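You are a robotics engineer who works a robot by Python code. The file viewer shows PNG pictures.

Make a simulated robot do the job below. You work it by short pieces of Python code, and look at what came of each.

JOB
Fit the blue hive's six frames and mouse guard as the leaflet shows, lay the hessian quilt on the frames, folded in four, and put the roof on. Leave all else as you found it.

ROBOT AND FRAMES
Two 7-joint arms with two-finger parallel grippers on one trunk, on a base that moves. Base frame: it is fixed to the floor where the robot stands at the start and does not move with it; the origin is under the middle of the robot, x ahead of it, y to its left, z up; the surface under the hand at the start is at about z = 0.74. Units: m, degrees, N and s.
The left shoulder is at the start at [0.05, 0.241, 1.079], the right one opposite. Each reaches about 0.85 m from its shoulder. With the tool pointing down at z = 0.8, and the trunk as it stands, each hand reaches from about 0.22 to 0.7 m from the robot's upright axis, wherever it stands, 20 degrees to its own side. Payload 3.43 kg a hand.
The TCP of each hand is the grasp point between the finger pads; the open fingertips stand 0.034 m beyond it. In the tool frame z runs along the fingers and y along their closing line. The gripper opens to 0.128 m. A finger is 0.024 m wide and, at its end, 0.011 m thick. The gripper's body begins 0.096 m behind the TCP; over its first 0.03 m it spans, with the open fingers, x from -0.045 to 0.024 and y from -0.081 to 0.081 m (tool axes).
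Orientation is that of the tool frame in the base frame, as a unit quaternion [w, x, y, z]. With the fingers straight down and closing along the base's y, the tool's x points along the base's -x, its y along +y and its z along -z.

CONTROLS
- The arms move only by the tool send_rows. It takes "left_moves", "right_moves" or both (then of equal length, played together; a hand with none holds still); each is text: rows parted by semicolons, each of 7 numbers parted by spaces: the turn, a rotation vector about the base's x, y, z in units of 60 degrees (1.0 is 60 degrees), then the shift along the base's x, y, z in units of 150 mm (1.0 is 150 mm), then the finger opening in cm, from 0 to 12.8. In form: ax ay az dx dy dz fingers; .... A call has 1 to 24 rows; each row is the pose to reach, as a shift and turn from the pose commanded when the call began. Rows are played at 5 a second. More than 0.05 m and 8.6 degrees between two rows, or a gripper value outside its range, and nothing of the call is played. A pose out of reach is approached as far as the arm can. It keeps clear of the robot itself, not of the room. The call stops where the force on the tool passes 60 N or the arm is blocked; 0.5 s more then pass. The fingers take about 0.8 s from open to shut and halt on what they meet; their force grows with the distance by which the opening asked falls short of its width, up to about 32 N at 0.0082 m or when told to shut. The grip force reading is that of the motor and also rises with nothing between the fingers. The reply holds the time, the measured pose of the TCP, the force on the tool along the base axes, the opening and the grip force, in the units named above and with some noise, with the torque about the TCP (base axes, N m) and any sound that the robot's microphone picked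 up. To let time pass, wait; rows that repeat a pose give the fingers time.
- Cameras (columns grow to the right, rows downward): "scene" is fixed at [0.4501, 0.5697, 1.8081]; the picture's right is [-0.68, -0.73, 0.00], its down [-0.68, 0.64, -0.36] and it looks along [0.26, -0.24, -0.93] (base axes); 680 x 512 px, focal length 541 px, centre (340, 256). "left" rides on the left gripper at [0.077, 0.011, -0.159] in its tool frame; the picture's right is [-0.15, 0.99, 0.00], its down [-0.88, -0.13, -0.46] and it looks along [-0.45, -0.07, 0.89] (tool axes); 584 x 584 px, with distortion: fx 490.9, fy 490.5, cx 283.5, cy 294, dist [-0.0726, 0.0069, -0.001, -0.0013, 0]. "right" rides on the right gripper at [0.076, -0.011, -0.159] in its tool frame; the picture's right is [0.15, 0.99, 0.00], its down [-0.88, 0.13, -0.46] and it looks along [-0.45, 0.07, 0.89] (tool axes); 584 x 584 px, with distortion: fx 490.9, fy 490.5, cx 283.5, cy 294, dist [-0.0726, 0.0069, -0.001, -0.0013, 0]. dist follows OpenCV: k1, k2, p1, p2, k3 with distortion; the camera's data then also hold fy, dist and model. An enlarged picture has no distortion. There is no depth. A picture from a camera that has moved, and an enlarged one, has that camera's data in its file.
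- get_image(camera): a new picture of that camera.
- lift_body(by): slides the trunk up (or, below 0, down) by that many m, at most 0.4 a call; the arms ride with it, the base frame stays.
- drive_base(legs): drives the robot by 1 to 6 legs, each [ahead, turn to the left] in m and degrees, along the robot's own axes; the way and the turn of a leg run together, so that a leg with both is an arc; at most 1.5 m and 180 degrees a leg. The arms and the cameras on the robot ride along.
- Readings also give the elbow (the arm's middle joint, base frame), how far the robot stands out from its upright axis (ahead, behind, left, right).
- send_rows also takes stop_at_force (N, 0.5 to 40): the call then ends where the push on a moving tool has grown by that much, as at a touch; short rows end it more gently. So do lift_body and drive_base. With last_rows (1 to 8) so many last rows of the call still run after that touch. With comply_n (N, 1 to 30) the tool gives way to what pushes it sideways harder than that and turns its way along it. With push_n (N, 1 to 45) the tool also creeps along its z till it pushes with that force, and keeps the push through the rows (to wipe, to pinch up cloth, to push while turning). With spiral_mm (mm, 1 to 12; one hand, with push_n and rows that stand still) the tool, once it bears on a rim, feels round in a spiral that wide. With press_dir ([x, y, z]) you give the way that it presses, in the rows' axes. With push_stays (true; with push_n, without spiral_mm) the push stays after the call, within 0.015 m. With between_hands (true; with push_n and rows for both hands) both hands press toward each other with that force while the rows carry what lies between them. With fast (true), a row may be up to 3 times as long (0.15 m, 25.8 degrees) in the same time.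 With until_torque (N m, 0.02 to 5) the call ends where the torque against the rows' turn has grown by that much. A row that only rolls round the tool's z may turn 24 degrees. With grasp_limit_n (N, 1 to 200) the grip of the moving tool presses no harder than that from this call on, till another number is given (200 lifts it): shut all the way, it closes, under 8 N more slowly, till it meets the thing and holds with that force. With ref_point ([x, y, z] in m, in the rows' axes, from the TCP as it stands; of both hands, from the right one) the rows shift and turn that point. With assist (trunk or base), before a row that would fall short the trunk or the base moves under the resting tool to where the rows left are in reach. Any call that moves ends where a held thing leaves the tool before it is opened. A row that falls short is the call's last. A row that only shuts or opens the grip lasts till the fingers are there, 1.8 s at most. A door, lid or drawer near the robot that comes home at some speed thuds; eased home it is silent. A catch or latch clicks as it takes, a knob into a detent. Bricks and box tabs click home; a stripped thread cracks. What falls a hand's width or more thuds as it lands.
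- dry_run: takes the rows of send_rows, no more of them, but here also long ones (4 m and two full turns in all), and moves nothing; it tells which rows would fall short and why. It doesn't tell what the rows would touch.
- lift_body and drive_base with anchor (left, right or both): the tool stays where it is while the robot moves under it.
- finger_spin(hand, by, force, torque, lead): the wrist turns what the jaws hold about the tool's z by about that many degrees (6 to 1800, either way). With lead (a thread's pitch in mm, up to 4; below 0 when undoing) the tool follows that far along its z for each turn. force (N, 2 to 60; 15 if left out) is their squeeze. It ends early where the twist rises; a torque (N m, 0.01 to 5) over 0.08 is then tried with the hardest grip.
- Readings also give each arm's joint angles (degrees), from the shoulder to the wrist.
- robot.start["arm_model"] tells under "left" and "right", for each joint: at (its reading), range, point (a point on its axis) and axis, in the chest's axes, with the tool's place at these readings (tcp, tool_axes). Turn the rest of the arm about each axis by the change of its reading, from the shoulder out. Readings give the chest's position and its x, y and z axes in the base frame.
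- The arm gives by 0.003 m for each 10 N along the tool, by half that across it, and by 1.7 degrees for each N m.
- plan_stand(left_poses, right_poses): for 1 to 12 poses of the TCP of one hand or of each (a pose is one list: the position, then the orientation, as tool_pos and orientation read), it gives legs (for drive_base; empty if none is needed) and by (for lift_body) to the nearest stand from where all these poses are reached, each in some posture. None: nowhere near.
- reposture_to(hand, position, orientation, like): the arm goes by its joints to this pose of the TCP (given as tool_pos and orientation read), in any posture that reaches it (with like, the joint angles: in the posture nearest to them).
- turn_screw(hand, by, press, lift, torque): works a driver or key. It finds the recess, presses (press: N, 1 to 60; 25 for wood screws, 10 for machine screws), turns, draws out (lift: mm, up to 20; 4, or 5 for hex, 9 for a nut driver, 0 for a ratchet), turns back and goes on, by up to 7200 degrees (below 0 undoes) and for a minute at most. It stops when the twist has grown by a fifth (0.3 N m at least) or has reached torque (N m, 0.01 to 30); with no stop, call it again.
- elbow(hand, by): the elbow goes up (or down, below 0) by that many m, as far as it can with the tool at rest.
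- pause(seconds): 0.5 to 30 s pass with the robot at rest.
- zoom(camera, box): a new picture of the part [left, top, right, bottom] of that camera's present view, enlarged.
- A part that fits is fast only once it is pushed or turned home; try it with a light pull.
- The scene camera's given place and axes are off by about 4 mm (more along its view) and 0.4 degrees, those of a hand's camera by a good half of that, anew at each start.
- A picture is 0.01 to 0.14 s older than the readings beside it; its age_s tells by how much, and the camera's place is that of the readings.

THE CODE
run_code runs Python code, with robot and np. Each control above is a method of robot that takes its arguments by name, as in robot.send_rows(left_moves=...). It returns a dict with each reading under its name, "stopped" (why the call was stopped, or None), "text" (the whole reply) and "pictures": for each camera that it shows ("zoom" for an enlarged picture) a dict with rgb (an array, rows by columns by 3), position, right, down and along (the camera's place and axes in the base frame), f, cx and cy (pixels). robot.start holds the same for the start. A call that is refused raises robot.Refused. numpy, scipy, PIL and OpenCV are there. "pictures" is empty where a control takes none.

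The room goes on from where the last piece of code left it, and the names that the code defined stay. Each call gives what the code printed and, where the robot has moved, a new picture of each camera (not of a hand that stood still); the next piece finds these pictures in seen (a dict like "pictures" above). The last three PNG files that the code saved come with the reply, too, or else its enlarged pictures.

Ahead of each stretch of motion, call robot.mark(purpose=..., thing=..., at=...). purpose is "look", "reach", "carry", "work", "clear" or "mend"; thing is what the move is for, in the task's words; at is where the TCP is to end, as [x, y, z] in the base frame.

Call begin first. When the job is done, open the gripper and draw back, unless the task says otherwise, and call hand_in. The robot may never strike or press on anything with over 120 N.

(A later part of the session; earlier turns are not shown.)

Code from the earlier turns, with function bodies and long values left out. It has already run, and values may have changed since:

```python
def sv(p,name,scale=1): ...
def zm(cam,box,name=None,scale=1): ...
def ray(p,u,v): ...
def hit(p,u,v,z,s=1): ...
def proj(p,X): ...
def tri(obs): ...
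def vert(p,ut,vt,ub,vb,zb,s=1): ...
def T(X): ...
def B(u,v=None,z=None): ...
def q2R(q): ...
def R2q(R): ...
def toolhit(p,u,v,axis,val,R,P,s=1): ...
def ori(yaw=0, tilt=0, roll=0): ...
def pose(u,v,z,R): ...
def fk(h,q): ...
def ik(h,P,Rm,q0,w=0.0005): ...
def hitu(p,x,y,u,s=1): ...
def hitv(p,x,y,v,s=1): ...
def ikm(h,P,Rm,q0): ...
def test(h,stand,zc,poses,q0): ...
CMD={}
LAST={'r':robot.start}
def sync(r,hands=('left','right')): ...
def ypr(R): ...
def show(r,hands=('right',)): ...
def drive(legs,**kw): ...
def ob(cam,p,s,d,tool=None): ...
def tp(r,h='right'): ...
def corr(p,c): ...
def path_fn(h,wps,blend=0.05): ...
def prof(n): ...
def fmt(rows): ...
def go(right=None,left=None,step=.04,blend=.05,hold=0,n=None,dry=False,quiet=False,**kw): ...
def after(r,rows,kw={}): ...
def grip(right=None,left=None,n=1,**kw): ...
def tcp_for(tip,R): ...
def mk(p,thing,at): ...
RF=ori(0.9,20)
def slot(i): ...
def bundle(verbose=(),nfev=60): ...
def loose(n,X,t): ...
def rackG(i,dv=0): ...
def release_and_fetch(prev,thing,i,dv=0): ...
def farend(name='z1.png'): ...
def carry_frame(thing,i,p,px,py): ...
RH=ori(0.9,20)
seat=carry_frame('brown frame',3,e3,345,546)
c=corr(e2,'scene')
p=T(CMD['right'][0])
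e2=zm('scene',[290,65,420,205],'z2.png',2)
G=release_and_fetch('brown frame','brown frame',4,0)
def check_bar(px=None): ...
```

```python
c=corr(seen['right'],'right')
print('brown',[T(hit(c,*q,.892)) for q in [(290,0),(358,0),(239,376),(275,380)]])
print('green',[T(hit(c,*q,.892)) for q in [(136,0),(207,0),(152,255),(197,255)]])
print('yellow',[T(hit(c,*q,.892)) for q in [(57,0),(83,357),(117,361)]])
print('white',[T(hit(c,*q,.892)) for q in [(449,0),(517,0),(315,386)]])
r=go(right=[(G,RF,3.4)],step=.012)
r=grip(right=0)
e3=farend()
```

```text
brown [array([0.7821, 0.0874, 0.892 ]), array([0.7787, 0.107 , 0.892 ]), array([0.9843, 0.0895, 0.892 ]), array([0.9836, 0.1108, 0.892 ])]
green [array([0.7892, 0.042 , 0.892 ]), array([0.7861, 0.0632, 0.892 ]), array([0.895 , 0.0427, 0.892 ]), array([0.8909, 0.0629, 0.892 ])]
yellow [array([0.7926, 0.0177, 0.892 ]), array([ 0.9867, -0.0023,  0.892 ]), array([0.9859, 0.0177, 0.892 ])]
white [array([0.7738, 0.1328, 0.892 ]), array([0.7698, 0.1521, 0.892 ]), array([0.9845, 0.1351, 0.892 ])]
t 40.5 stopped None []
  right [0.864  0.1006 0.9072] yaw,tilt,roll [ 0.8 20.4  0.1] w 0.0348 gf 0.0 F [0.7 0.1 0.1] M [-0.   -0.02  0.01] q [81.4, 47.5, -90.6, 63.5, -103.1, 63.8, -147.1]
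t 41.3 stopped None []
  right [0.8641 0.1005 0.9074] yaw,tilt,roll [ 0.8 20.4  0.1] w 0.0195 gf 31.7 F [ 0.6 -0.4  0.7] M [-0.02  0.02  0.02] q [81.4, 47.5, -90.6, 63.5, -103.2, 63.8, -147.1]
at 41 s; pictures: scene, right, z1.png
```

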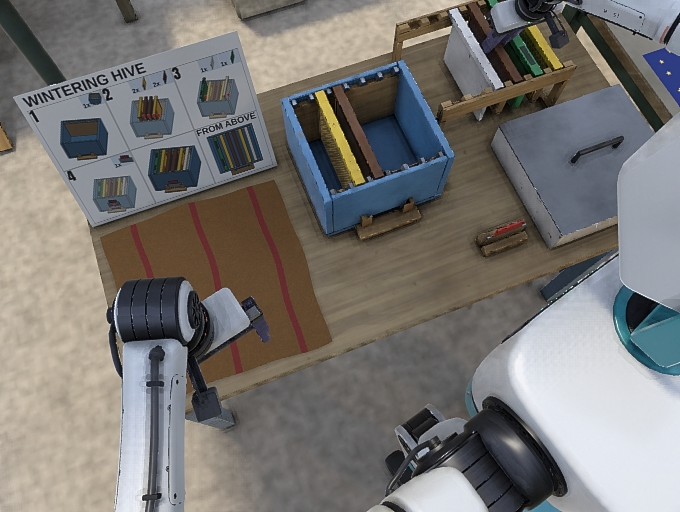

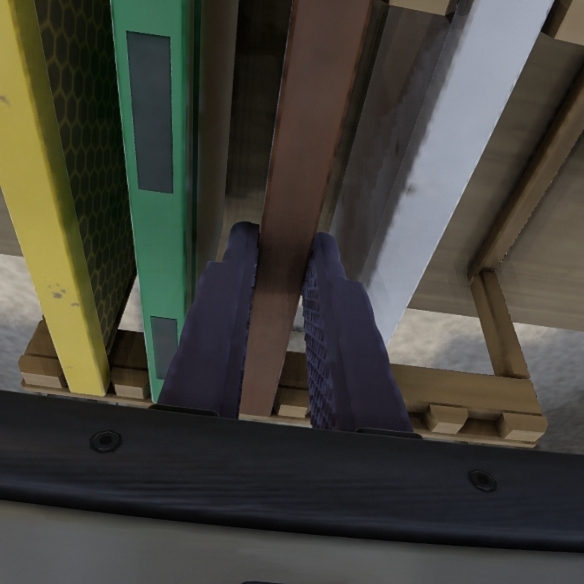

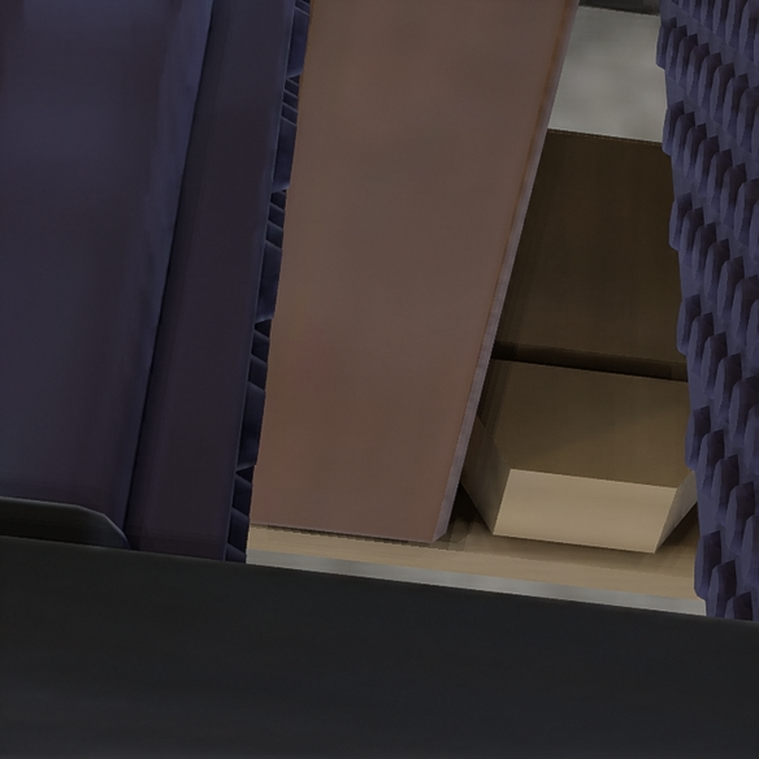

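```python
def carry_frame(thing,i,p,px,py):
    r=LAST['r']; g=T(r['right_tool_pos']); c=T(CMD['right'][0]); err=g-c
    far=T(hit(corr(p,'right'),px,py,.892,1.3)); du=far[0]-g[0]; print('far',far,'du',du,'dv',far[1]-g[1],'err',err)
    assert abs(du-.122)<.006
    s=slot(i); seat=np.array([s[0]+.1112-du,s[1]-.0008,g[2]+.0172])
    mk('carry',thing,seat)
    go(right=[(c+[0,0,.178],),(np.r_[seat[:2],c[2]+.172]-err,RH)],blend=.035,step=.04)
    err=T(LAST['r']['right_tool_pos'])-T(CMD['right'][0])
    go(right=[(seat+[0,0,.024]-.5*err,RH)],step=.028)
    print('seat',seat); globals()['GRIPZ']=g[2]
    return seat
seat=carry_frame('brown frame',4,e3,345,535)
e2=zm('scene',[300,55,450,205],'z2.png',2)
```

```text
far [0.9868 0.1022 0.892 ] du 0.12272008455398431 dv 0.0016806104930938287 err [-0.0007  0.0017 -0.0015]
t 44.7 stopped None []
  right [0.7463 0.4203 1.0802] yaw,tilt,roll [ 0.8 20.3 -0.1] w 0.0195 gf 32.1 F [-0.7  0.3 -0.7] M [-0.01  0.05 -0.02] q [99.7, 13.6, -87.9, 71.1, -101.7, 90.5, -109.8]
t 46.8 stopped None []
  right [0.7476 0.4205 0.9483] yaw,tilt,roll [ 0.8 20.3  0. ] w 0.0195 gf 32.2 F [-0.9  0.2 -0.5] M [0.   0.02 0.  ] q [88.0, 14.3, -94.5, 73.1, -110.1, 78.9, -105.0]
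seat [0.7478 0.4215 0.9246]
at 47 s; pictures: scene, right, z2.png
```

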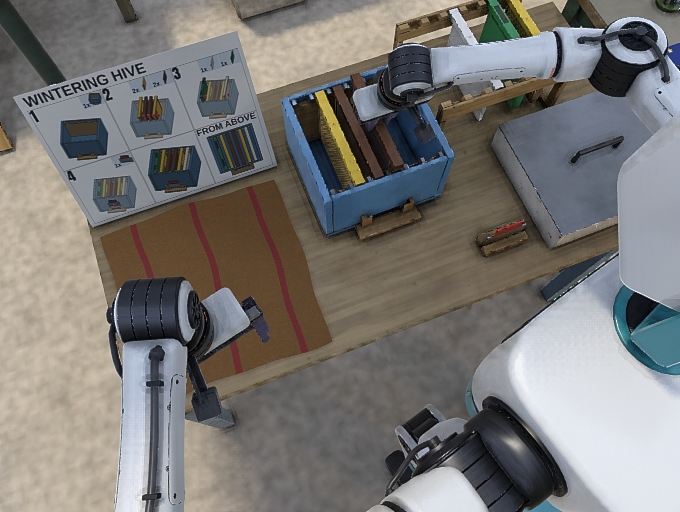

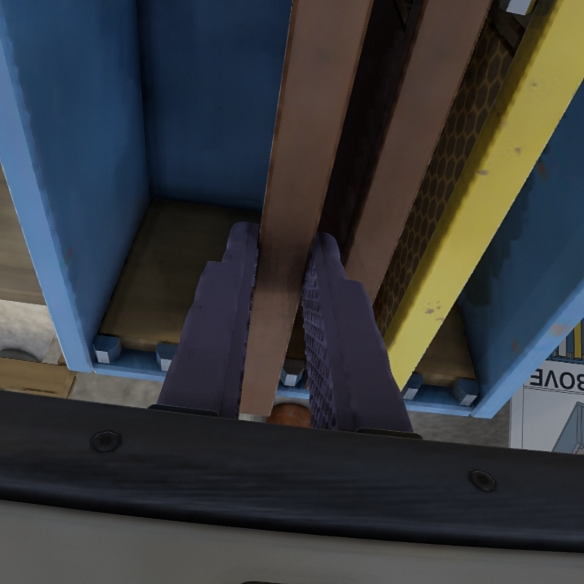

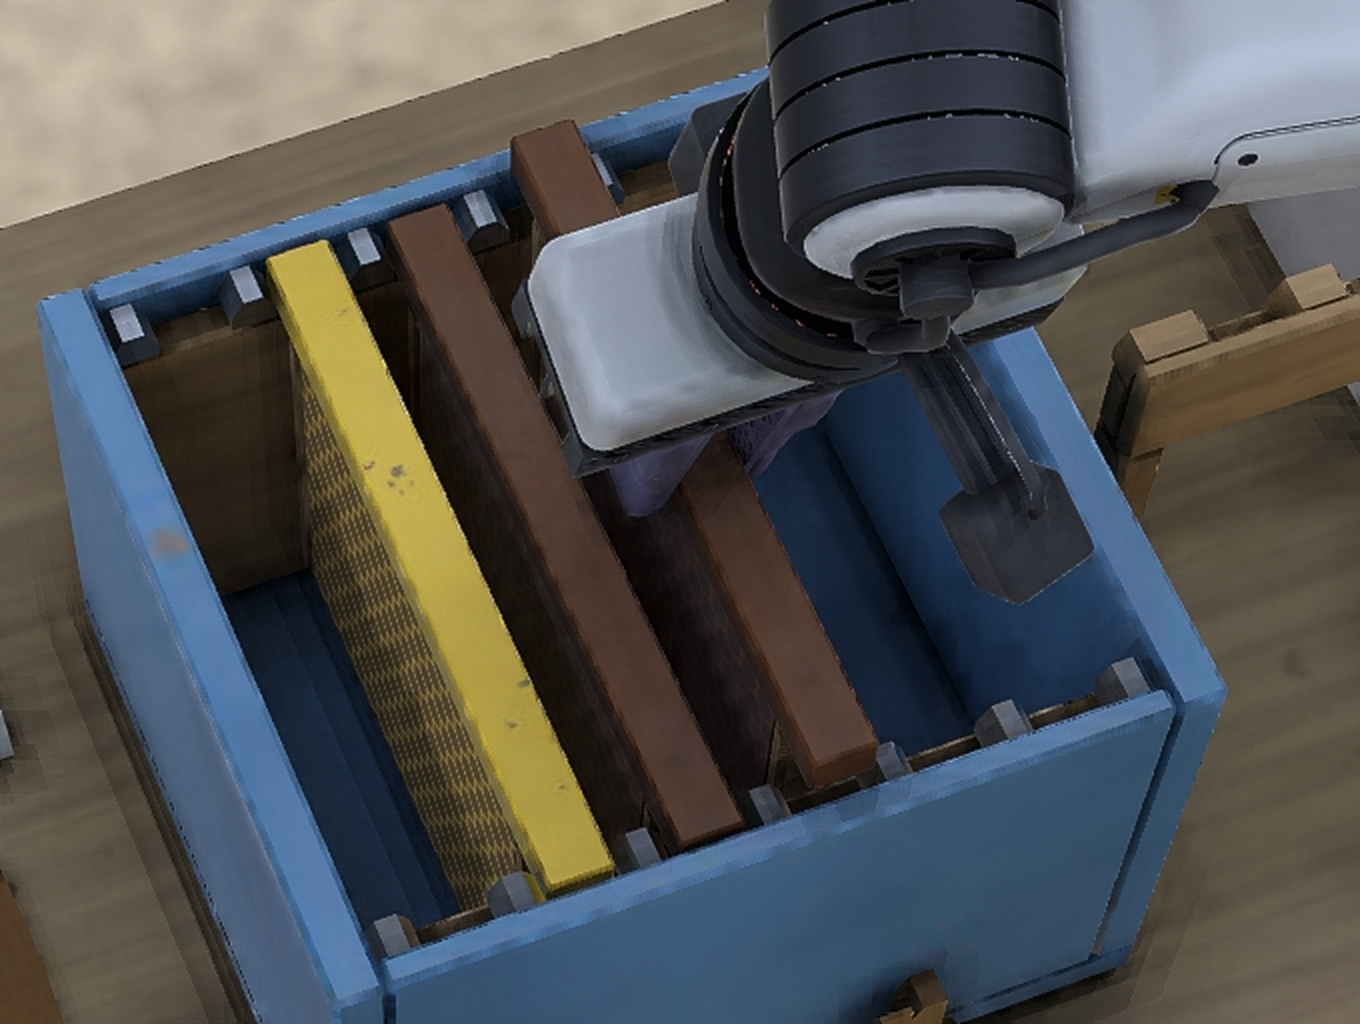

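```python
def ends(p,near,far,z,s=2):
    c=corr(p,'scene'); a=T(hit(c,*near,z,s)); b=T(hit(c,*far,z,s)); print(a,b,'mid',(a+b)/2,'len',b[0]-a[0]); return (a+b)/2
zt=.892+T(LAST['r']['right_tool_pos'])[2]-GRIPZ
m2=ends(e2,(580,877),(298,250),.909); m3=ends(e2,(712,833),(417,213),.909); m4=ends(e2,(846,752),(542,129),zt)
print(slot(2),slot(3),slot(4))
```

```text
[0.647  0.4965 0.909 ] [0.8704 0.4987 0.909 ] mid [0.7587 0.4976 0.909 ] len 0.22341130869660497
[0.647  0.4574 0.909 ] [0.8705 0.4613 0.909 ] mid [0.7588 0.4594 0.909 ] len 0.22353728609865997
[0.6455 0.4206 0.9329] [0.8679 0.4233 0.9329] mid [0.7567 0.422  0.9329] len 0.22234912905710313
[0.758  0.4967] [0.7587 0.4595] [0.7593 0.4223]
at 47 s; pictures: none, as the robot has not moved
```

```python
def seat_frame(du,dv):
    p=T(CMD['right'][0]); e=T(LAST['r']['right_tool_pos'])-p
    r=go(right=[(p+[du,dv,-.004],),([p[0]+du,p[1]+dv,seat[2]-.005],)],n=6,blend=.002,stop_at_force=4)
    print('height over seat',T(r['right_tool_pos'])[2]-seat[2])
seat_frame(.0017,.0003)
e2=zm('scene',[300,55,450,205],'z2.png',2)
```

```text
resync right 0.0066
t 48.7 stopped stopped in row 6 (right hand): the force on the tool changed by as much as was asked; the commanded pose now lies on the row's line, as far along as the tool got []
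  right [0.7492 0.4231 0.9259] yaw,tilt,roll [ 0.8 20.3 -0.1] w 0.0195 gf 32.3 F [-0.1  0.3 -1.4] M [0.01 0.02 0.01] q [86.1, 13.4, -95.6, 71.5, -111.4, 76.8, -104.8]
height over seat 0.0012999999999999678
at 49 s; pictures: scene, right, z2.png
```

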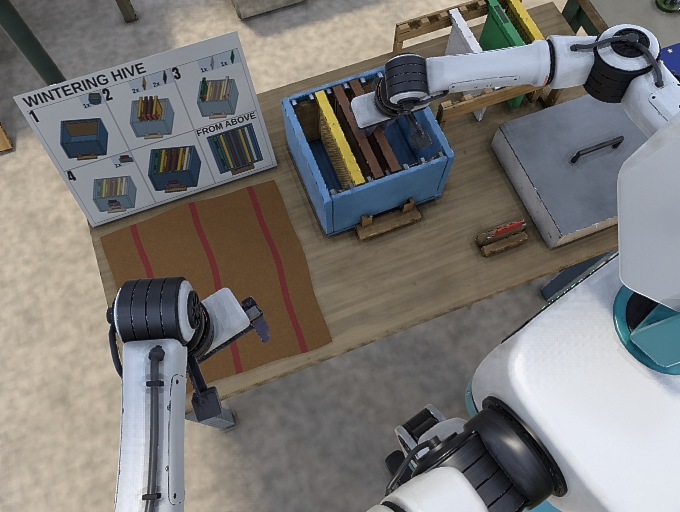

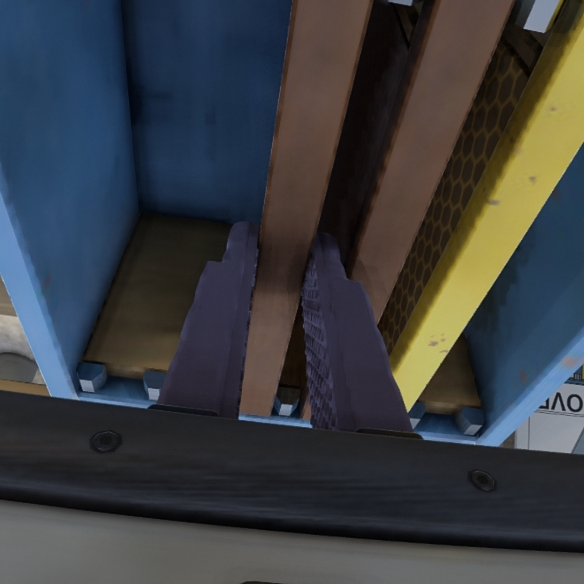

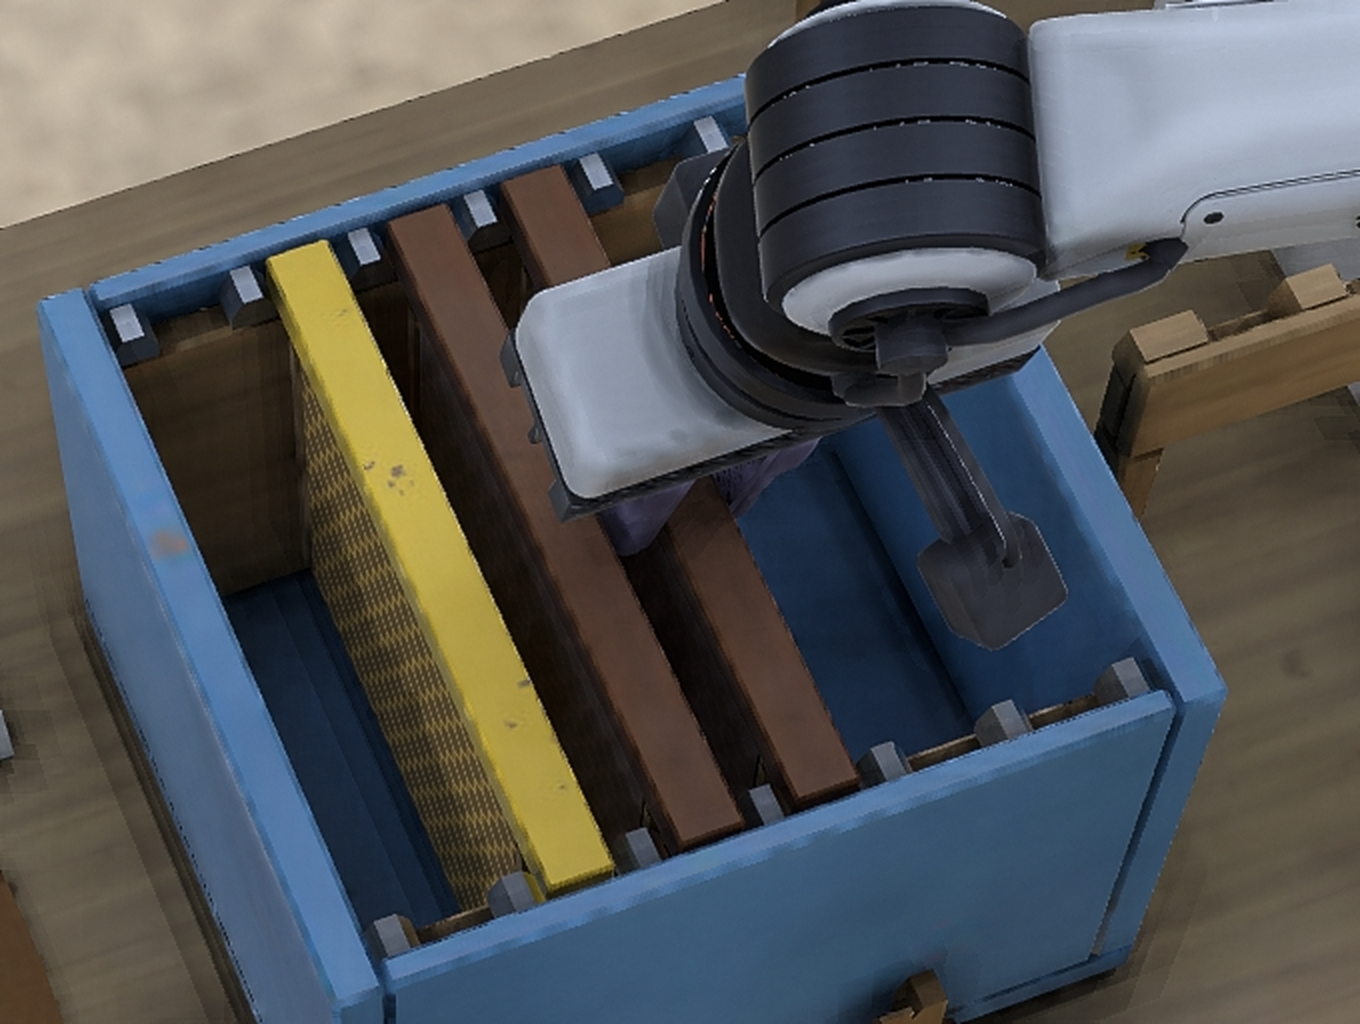

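```python
G=release_and_fetch('brown frame','yellow frame',6,0)
```

```text
t 49.7 stopped None []
  right [0.7487 0.4225 0.9262] yaw,tilt,roll [ 0.7 20.3  0.1] w 0.0265 gf 0.0 F [-0.2  0.   0.3] M [-0.01 -0.    0.04] q [86.1, 13.6, -95.6, 71.7, -111.4, 76.8, -104.8]
t 53.2 stopped None []
  right [0.8662 0.0054 0.9306] yaw,tilt,roll [ 0.8 20.   0.1] w 0.0344 gf 0.0 F [ 0.2  0.3 -0.7] M [-0.02 -0.03  0.03] q [82.7, 54.7, -88.5, 57.8, -97.0, 64.8, -162.2]
at 53 s; pictures: scene, right
```

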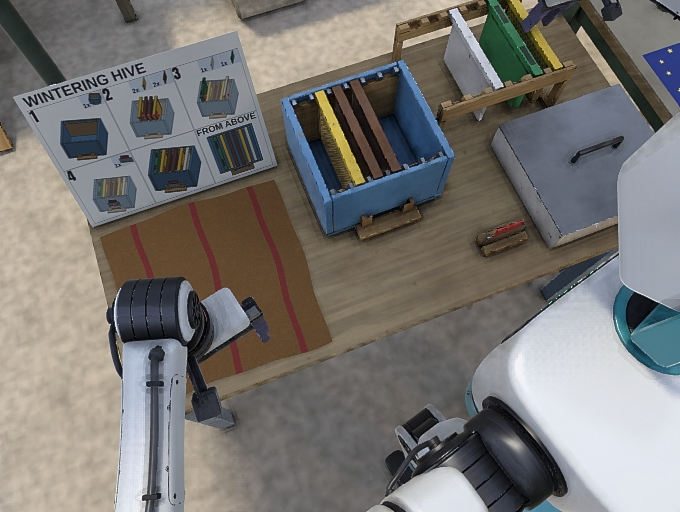

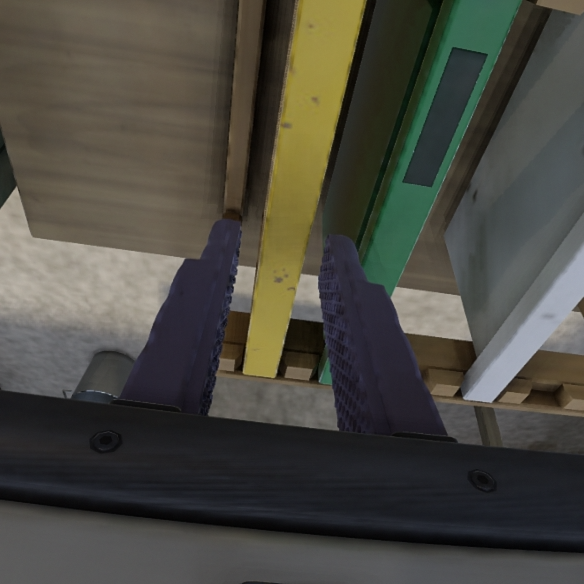

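```python
r=go(right=[(G+[0,.001,0],RF,3.4)],step=.012)
r=grip(right=0)
e3=farend()
```

```text
t 54.1 stopped None []
  right [0.8671 0.0077 0.9091] yaw,tilt,roll [ 0.8 20.   0.1] w 0.0344 gf 0.0 F [-0.4 -0.4  0.3] M [-0.02 -0.01 -0.03] q [80.3, 53.9, -88.8, 56.9, -97.2, 62.2, -162.0]
t 54.9 stopped None []
  right [0.867  0.0081 0.91  ] yaw,tilt,roll [ 0.8 20.   0.1] w 0.0197 gf 32.1 F [-0.1  0.4  0. ] M [ 0.01 -0.02 -0.05] q [80.3, 53.8, -88.7, 56.8, -97.2, 62.2, -161.9]
at 55 s; pictures: scene, right, z1.png
```

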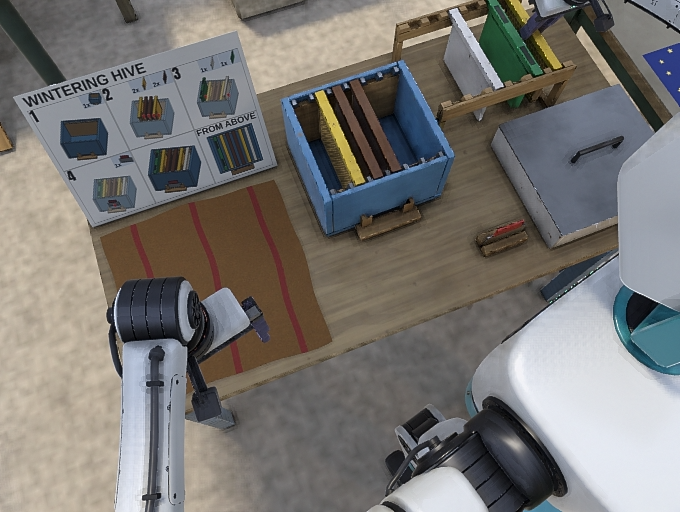

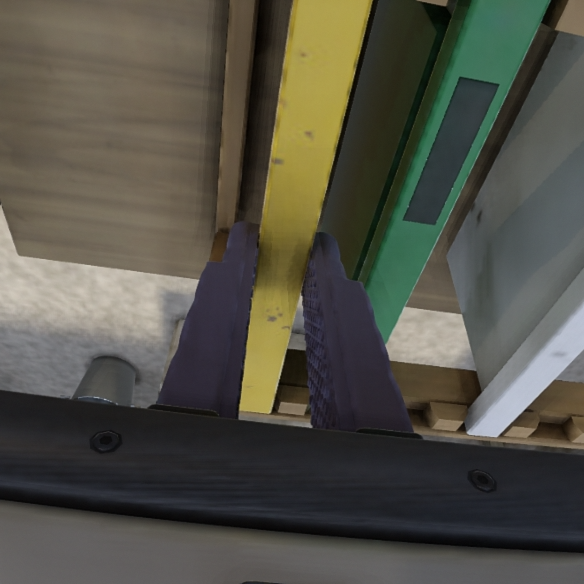

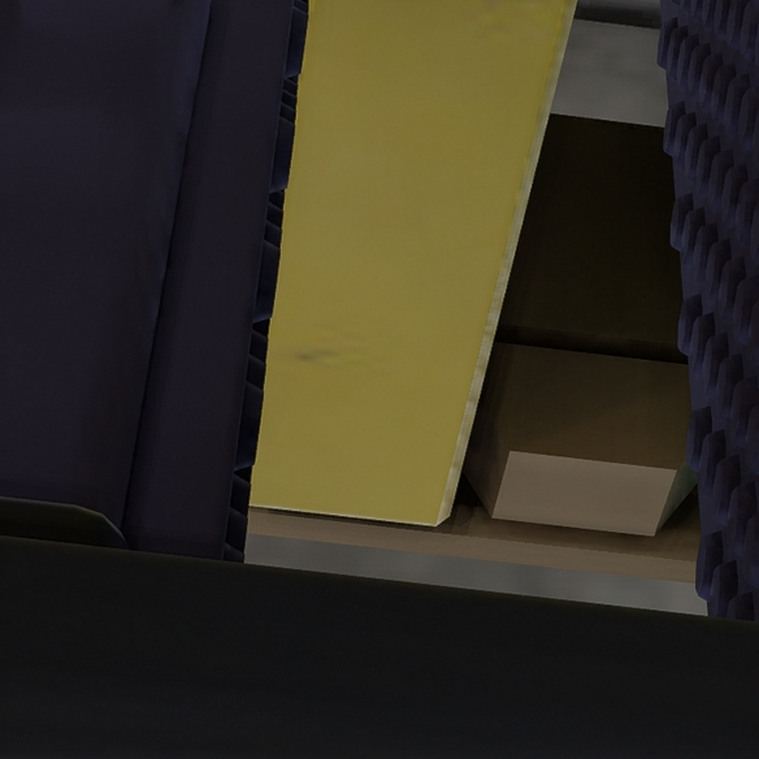

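```python
def carry_frame(thing,i,p,px,py):
    r=LAST['r']; g=T(r['right_tool_pos']); c=T(CMD['right'][0]); err=g-c
    far=T(hit(corr(p,'right'),px,py,.892,1.3)); du=far[0]-g[0]; print('far',far,'du',du,'dv',far[1]-g[1],'err',err)
    assert abs(du-.122)<.006
    s=slot(i); seat=np.array([s[0]-.010-.4*(du-.1225),s[1]-.0003,g[2]+.0172])
    mk('carry',thing,seat)
    go(right=[(c+[0,0,.178],),(np.r_[seat[:2],c[2]+.172],RH)],blend=.035,step=.042)
    err=T(LAST['r']['right_tool_pos'])-T(CMD['right'][0])
    go(right=[(seat+[0,0,.024]-.5*err,RH)],step=.028)
    print('seat',seat); globals()['GRIPZ']=g[2]
    return seat
seat=carry_frame('yellow frame',5,e3,345,517)
e2=zm('scene',[310,50,460,200],'z2.png',2)
```

```text
far [0.9897 0.0097 0.892 ] du 0.12265622396762121 dv 0.0015850210358741776 err [0.0008 0.0005 0.0011]
t 58.6 stopped None []
  right [0.7508 0.385  1.0817] yaw,tilt,roll [ 0.8 20.   0.1] w 0.0197 gf 32.3 F [ 0.4  0.1 -3.4] M [-0.04 -0.01  0.03] q [99.8, 20.2, -88.2, 76.7, -100.9, 90.0, -110.9]
t 60.5 stopped None []
  right [0.7496 0.3848 0.9513] yaw,tilt,roll [ 1.  19.9  0.2] w 0.0197 gf 32.1 F [ 0.2 -0.  -3.5] M [ 0.01 -0.01  0.  ] q [88.1, 20.9, -94.5, 78.9, -109.9, 78.4, -105.8]
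seat [0.7499 0.3848 0.9272]
at 60 s; pictures: scene, right, z2.png
```

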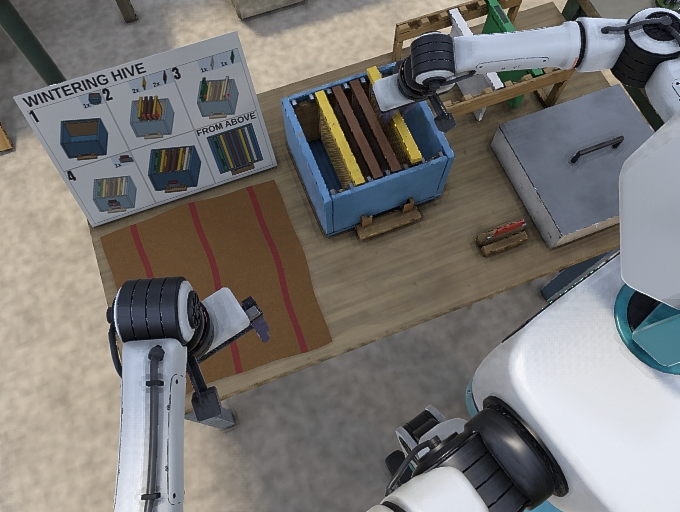

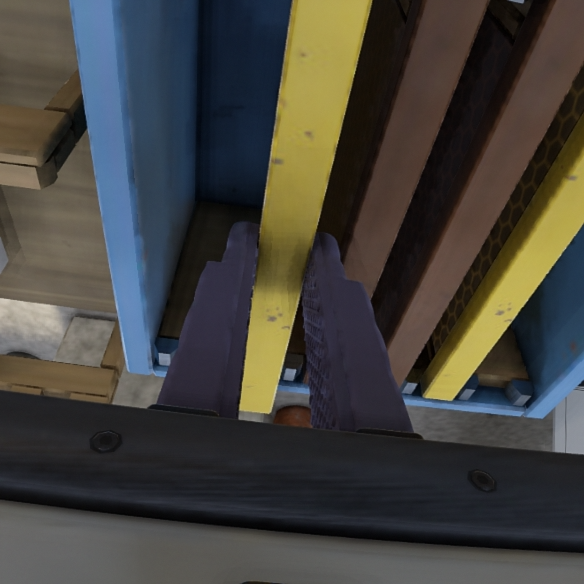

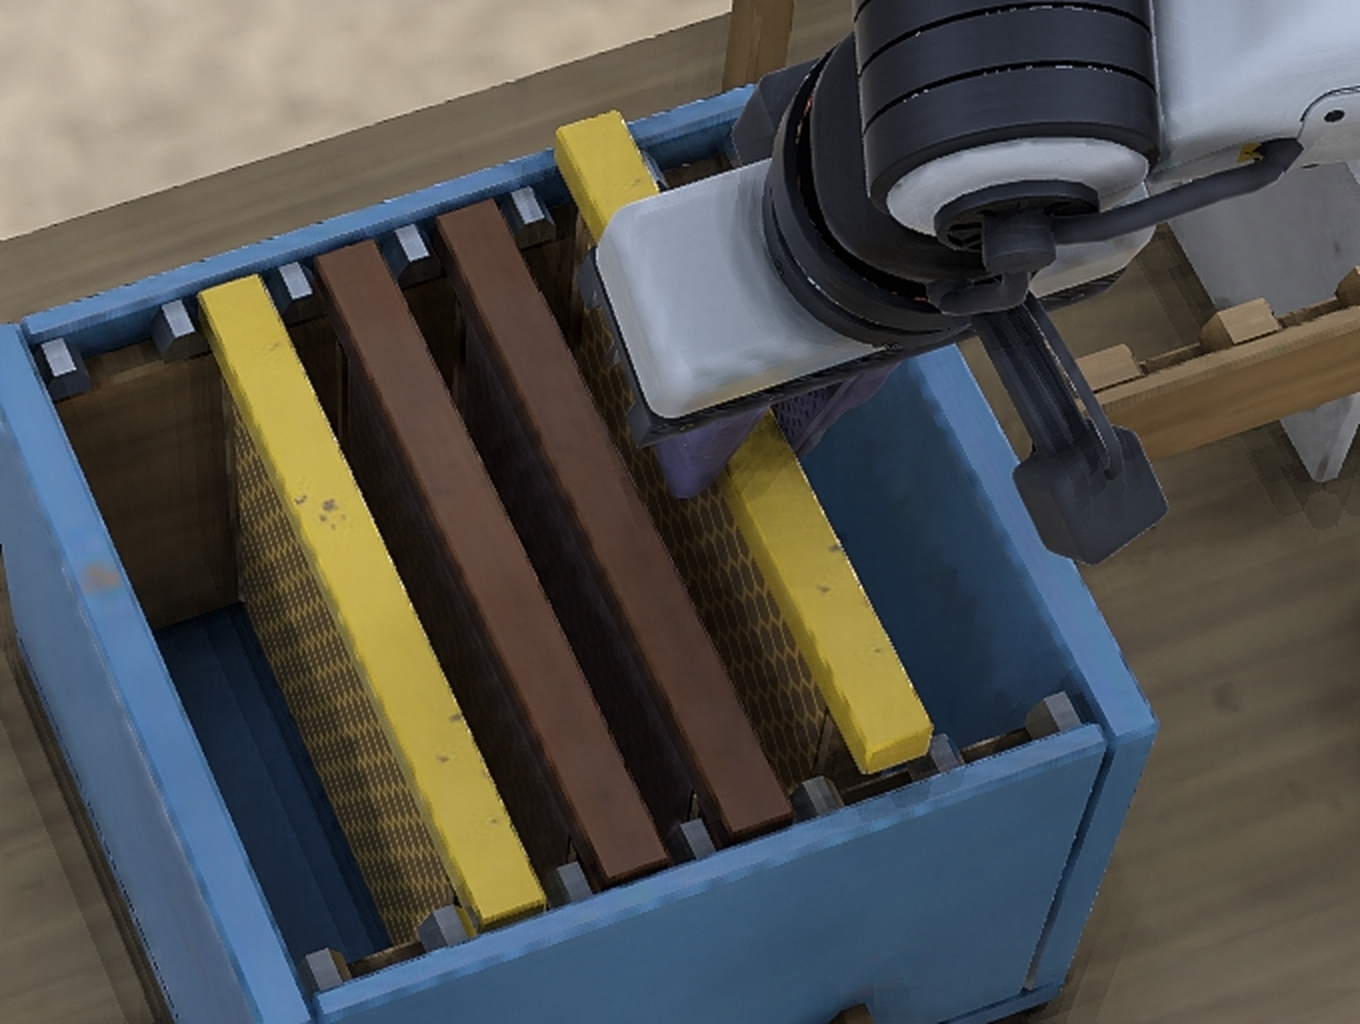

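```python
zt=.892+T(LAST['r']['right_tool_pos'])[2]-GRIPZ
m4=ends(e2,(762,823),(466,209),.909); m5=ends(e2,(900,737),(587,121),zt)
du=slot(5)[0]-.0007-m5[0]; dv=slot(5)[1]-m5[1]; print(du,dv)
assert abs(du)<.004 and abs(dv)<.003
seat_frame(du,dv)
e2=zm('scene',[310,50,460,200],'z2.png',1.6)
```

```text
[0.6483 0.4216 0.909 ] [0.8712 0.4239 0.909 ] mid [0.7597 0.4227 0.909 ] len 0.2228489501863622
[0.6477 0.3837 0.9333] [0.87   0.387  0.9333] mid [0.7589 0.3854 0.9333] len 0.22228500186367384
0.0004153711424941253 -0.0002570477619542322
  resync right 0.0064
t 62.4 stopped stopped in row 6 (right hand): the force on the tool changed by as much as was asked; the commanded pose now lies on the row's line, as far along as the tool got []
  right [0.7525 0.3842 0.9281] yaw,tilt,roll [ 1.  20.   0.3] w 0.0197 gf 31.8 F [ 0.  -0.5 -1.9] M [ 0.01 -0.06  0.01] q [86.0, 20.6, -95.6, 77.7, -111.5, 76.1, -105.7]
height over seat 0.0009000000000000119
at 62 s; pictures: scene, right, z2.png
```

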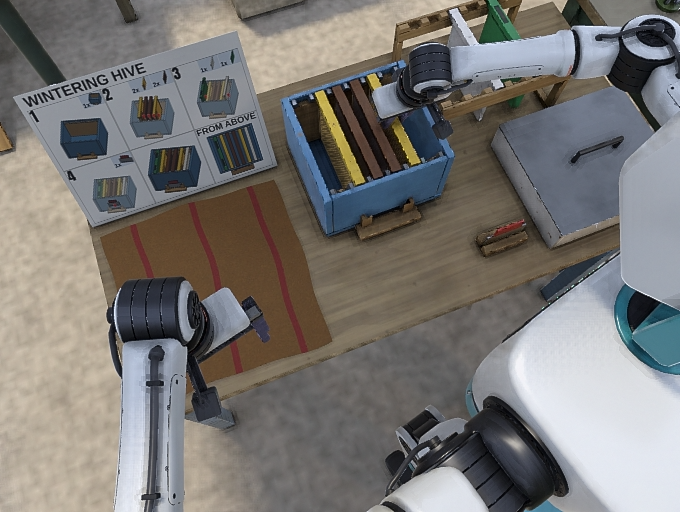

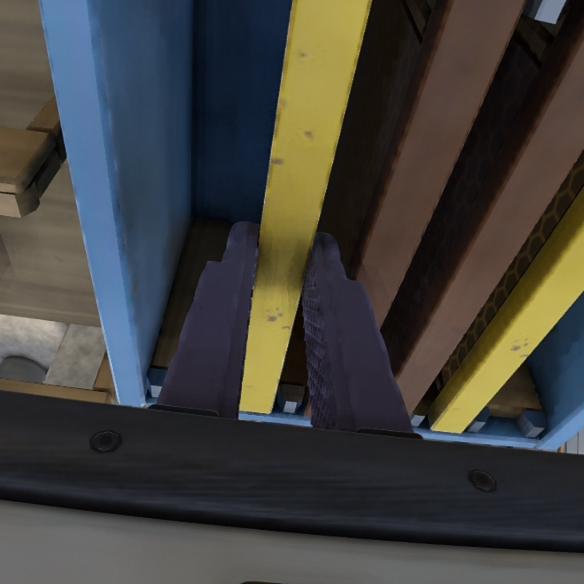

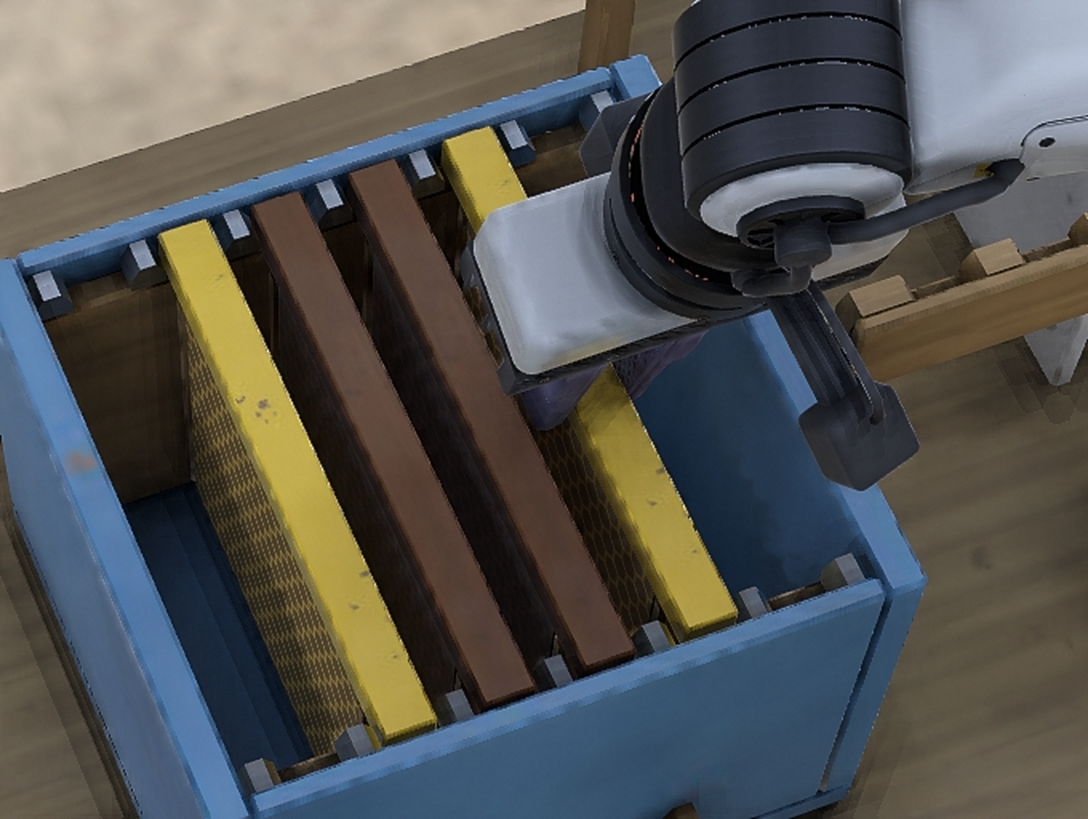

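```python
G=release_and_fetch('yellow frame','green frame',5,0)
```

```text
t 63.1 stopped None []
  right [0.7507 0.3856 0.9278] yaw,tilt,roll [ 0.9 20.   0.2] w 0.0266 gf 0.0 F [-0.1  0.3  0.3] M [-0.01  0.03  0.03] q [86.0, 20.6, -95.6, 77.9, -111.6, 76.2, -105.6]
t 66.5 stopped None []
  right [0.8635 0.0518 0.9313] yaw,tilt,roll [ 0.8 20.3  0. ] w 0.0337 gf 0.0 F [ 0.4 -0.3 -0.2] M [ 0.03  0.   -0.03] q [83.1, 52.4, -89.8, 62.9, -100.2, 65.0, -153.8]
at 67 s; pictures: scene, right
```

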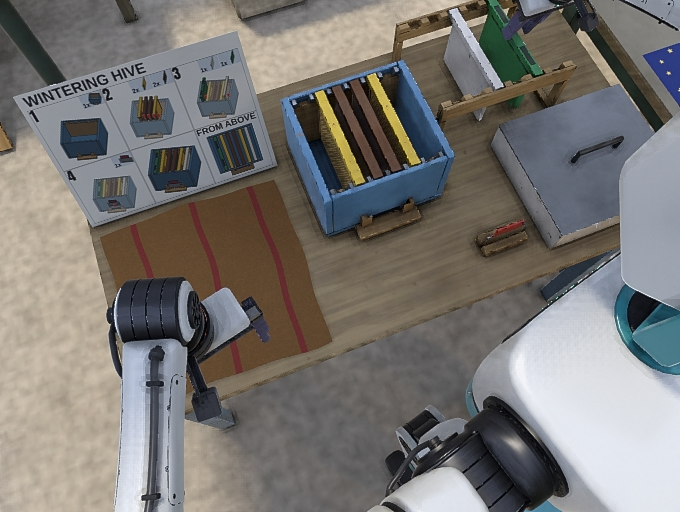

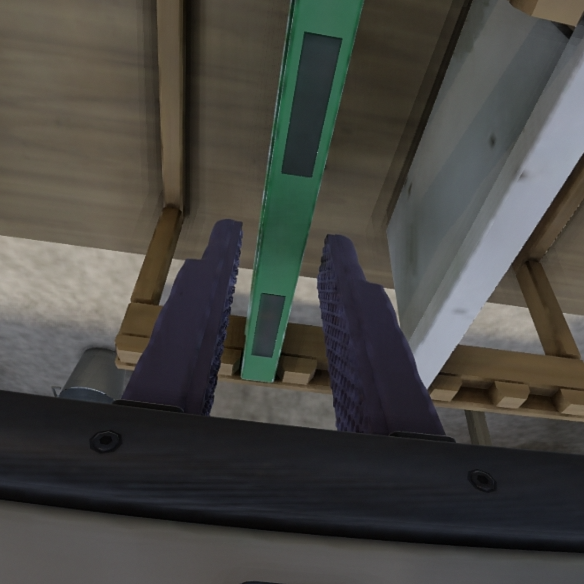

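```python
r=go(right=[(G+[0.001,.001,0],RF,3.4)],step=.012)
r=grip(right=0)
e3=farend()
s=slot(1); c=T(CMD['right'][0])
r_=go(right=[(c+[0,0,.178],),([s[0]-.01,s[1],c[2]+.172],RH)],blend=.035,step=.042,dry=True)
```

```text
t 67.4 stopped None []
  right [0.8646 0.0535 0.9106] yaw,tilt,roll [ 0.9 20.4  0. ] w 0.0337 gf 0.1 F [-0.3  0.1 -0.4] M [ 0.02 -0.02  0.  ] q [80.9, 51.5, -90.1, 61.7, -100.5, 62.6, -153.7]
t 68.4 stopped None []
  right [0.8644 0.0531 0.9107] yaw,tilt,roll [ 1.  20.4  0.2] w 0.0211 gf 31.7 F [0.6 0.3 0.3] M [0.04 0.05 0.01] q [80.9, 51.6, -90.1, 61.8, -100.5, 62.5, -153.7]
18 rows; every row is in reach
at 68 s; pictures: scene, right, z1.png
```

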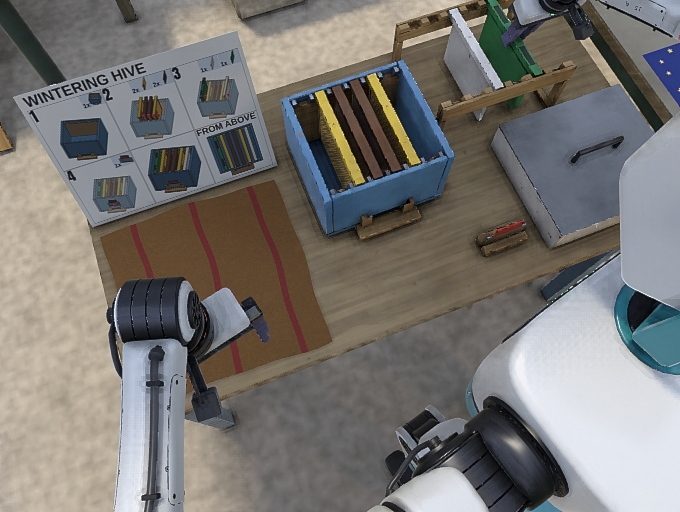

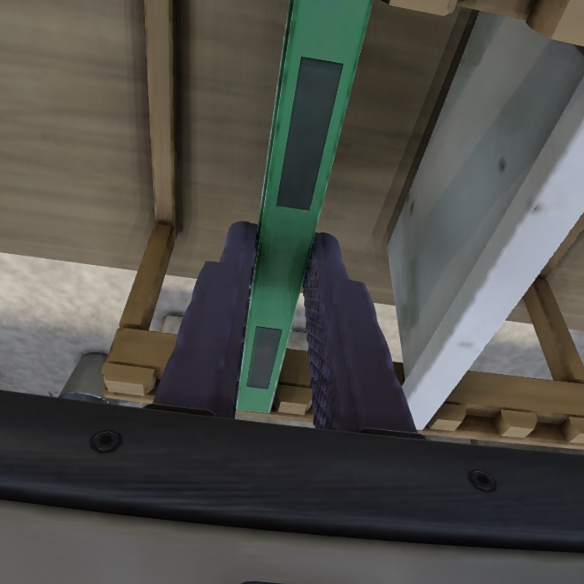

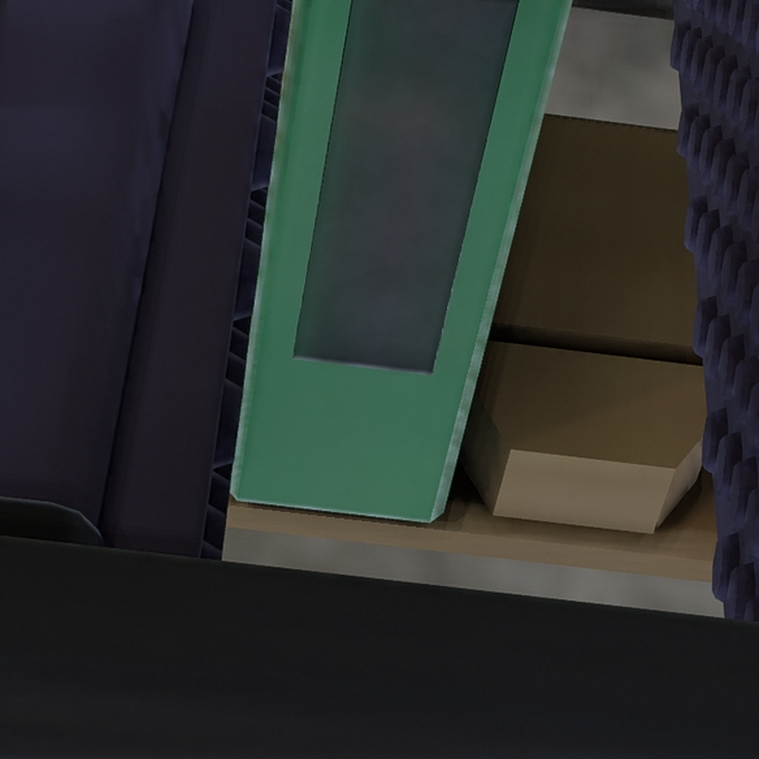

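```python
r=LAST['r']; g=T(r['right_tool_pos']); c=T(CMD['right'][0]); GRIPZ=g[2]
far=T(hit(corr(e3,'right'),337,513,.892,1.3)); du=far[0]-g[0]; print(far,du,far[1]-g[1])
s=slot(1); seat=np.array([s[0]-.010-.4*(du-.1225),s[1]-.0003,g[2]+.0172])
mk('carry','green frame',seat)
r=go(right=[(c+[0,0,.178],),(np.r_[seat[:2],c[2]+.172],RH)],blend=.035,step=.04)
e2=zm('scene',[270,50,420,205],'z2.png',2)
```

```text
[0.9887 0.0551 0.892 ] 0.12434720784445397 0.0020529480948166257
t 72.7 stopped None []
  right [0.7437 0.5349 1.0834] yaw,tilt,roll [ 0.9 20.3  0. ] w 0.0211 gf 32.3 F [-0.6  0.2 -0.5] M [-0.02  0.02  0.01] q [100.0, -11.9, -88.8, 37.7, -101.3, 87.8, -117.6]
at 73 s; pictures: scene, right, z2.png
```

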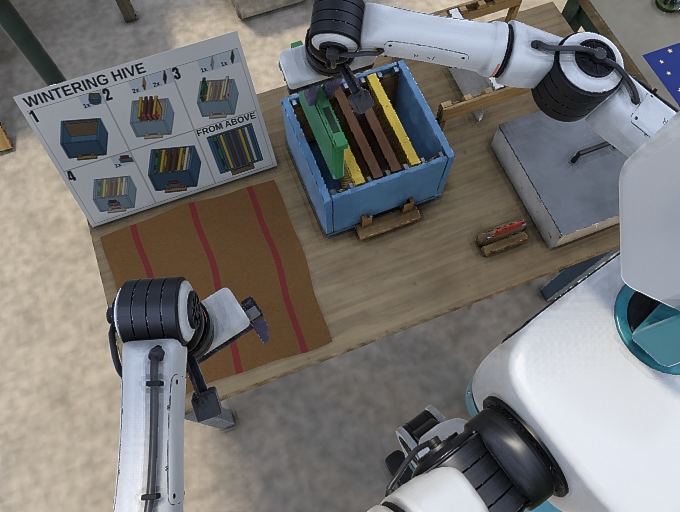

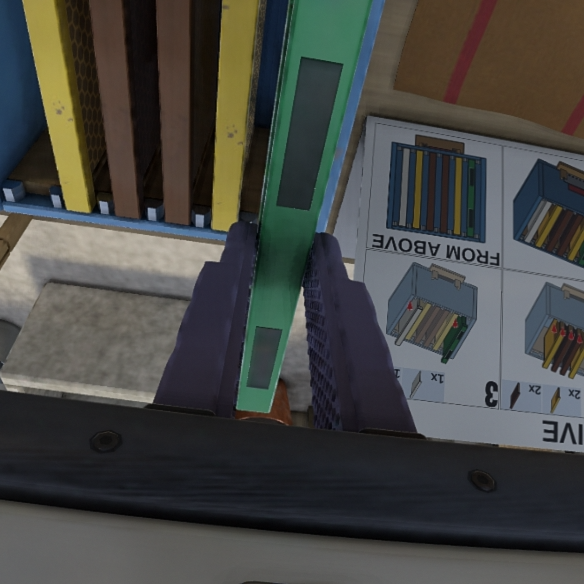

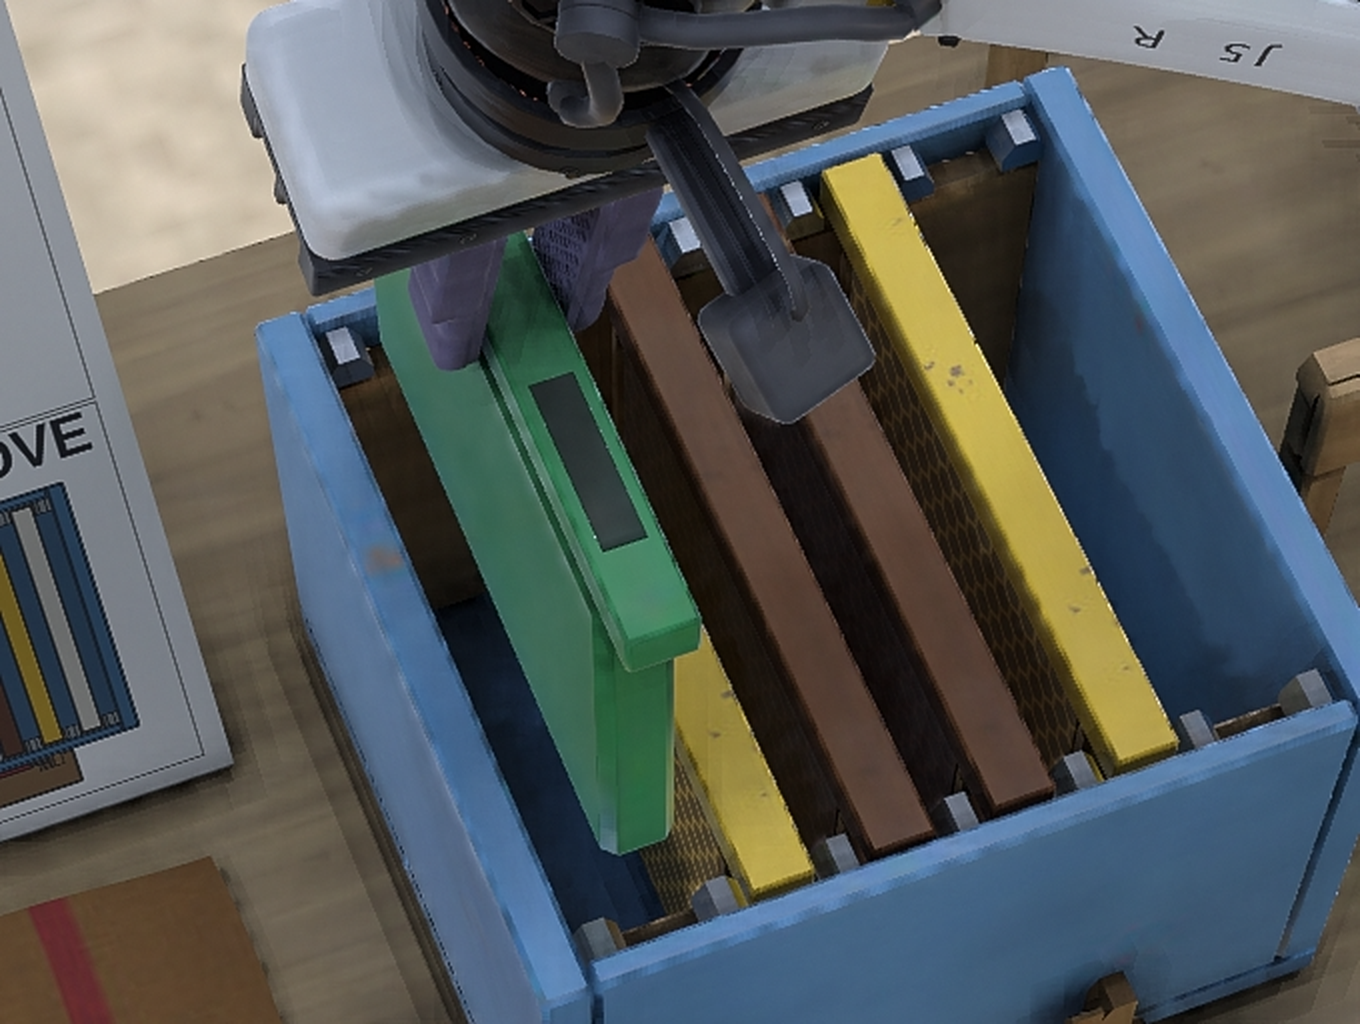

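```python
zt=.892+T(LAST['r']['right_tool_pos'])[2]-GRIPZ; c=corr(e2,'scene')
print('near top',T(hit(c,663,629,zt,2)),'near bottom',T(hit(c,641,848,zt-.131,2)),slot(1),seat)
err=T(LAST['r']['right_tool_pos'])-T(CMD['right'][0]); print(err)
r=go(right=[(seat+[0.0005,0,.024]-.5*err,RH)],step=.028)
e2=zm('scene',[270,60,420,215],'z2.png',2)
```

```text
near top [0.6443 0.5339 1.0647] near bottom [0.6583 0.5348 0.9337] [0.7574 0.5339] [0.7466 0.5336 0.9279]
[-0.003   0.0013  0.0025]
t 74.4 stopped None []
  right [0.7457 0.5324 0.9498] yaw,tilt,roll [ 0.9 20.3  0. ] w 0.0211 gf 32.0 F [-0.1 -0.4 -1.8] M [-0.01  0.02  0.02] q [87.5, -10.2, -95.5, 41.4, -106.6, 76.6, -112.1]
at 74 s; pictures: scene, right, z2.png
```

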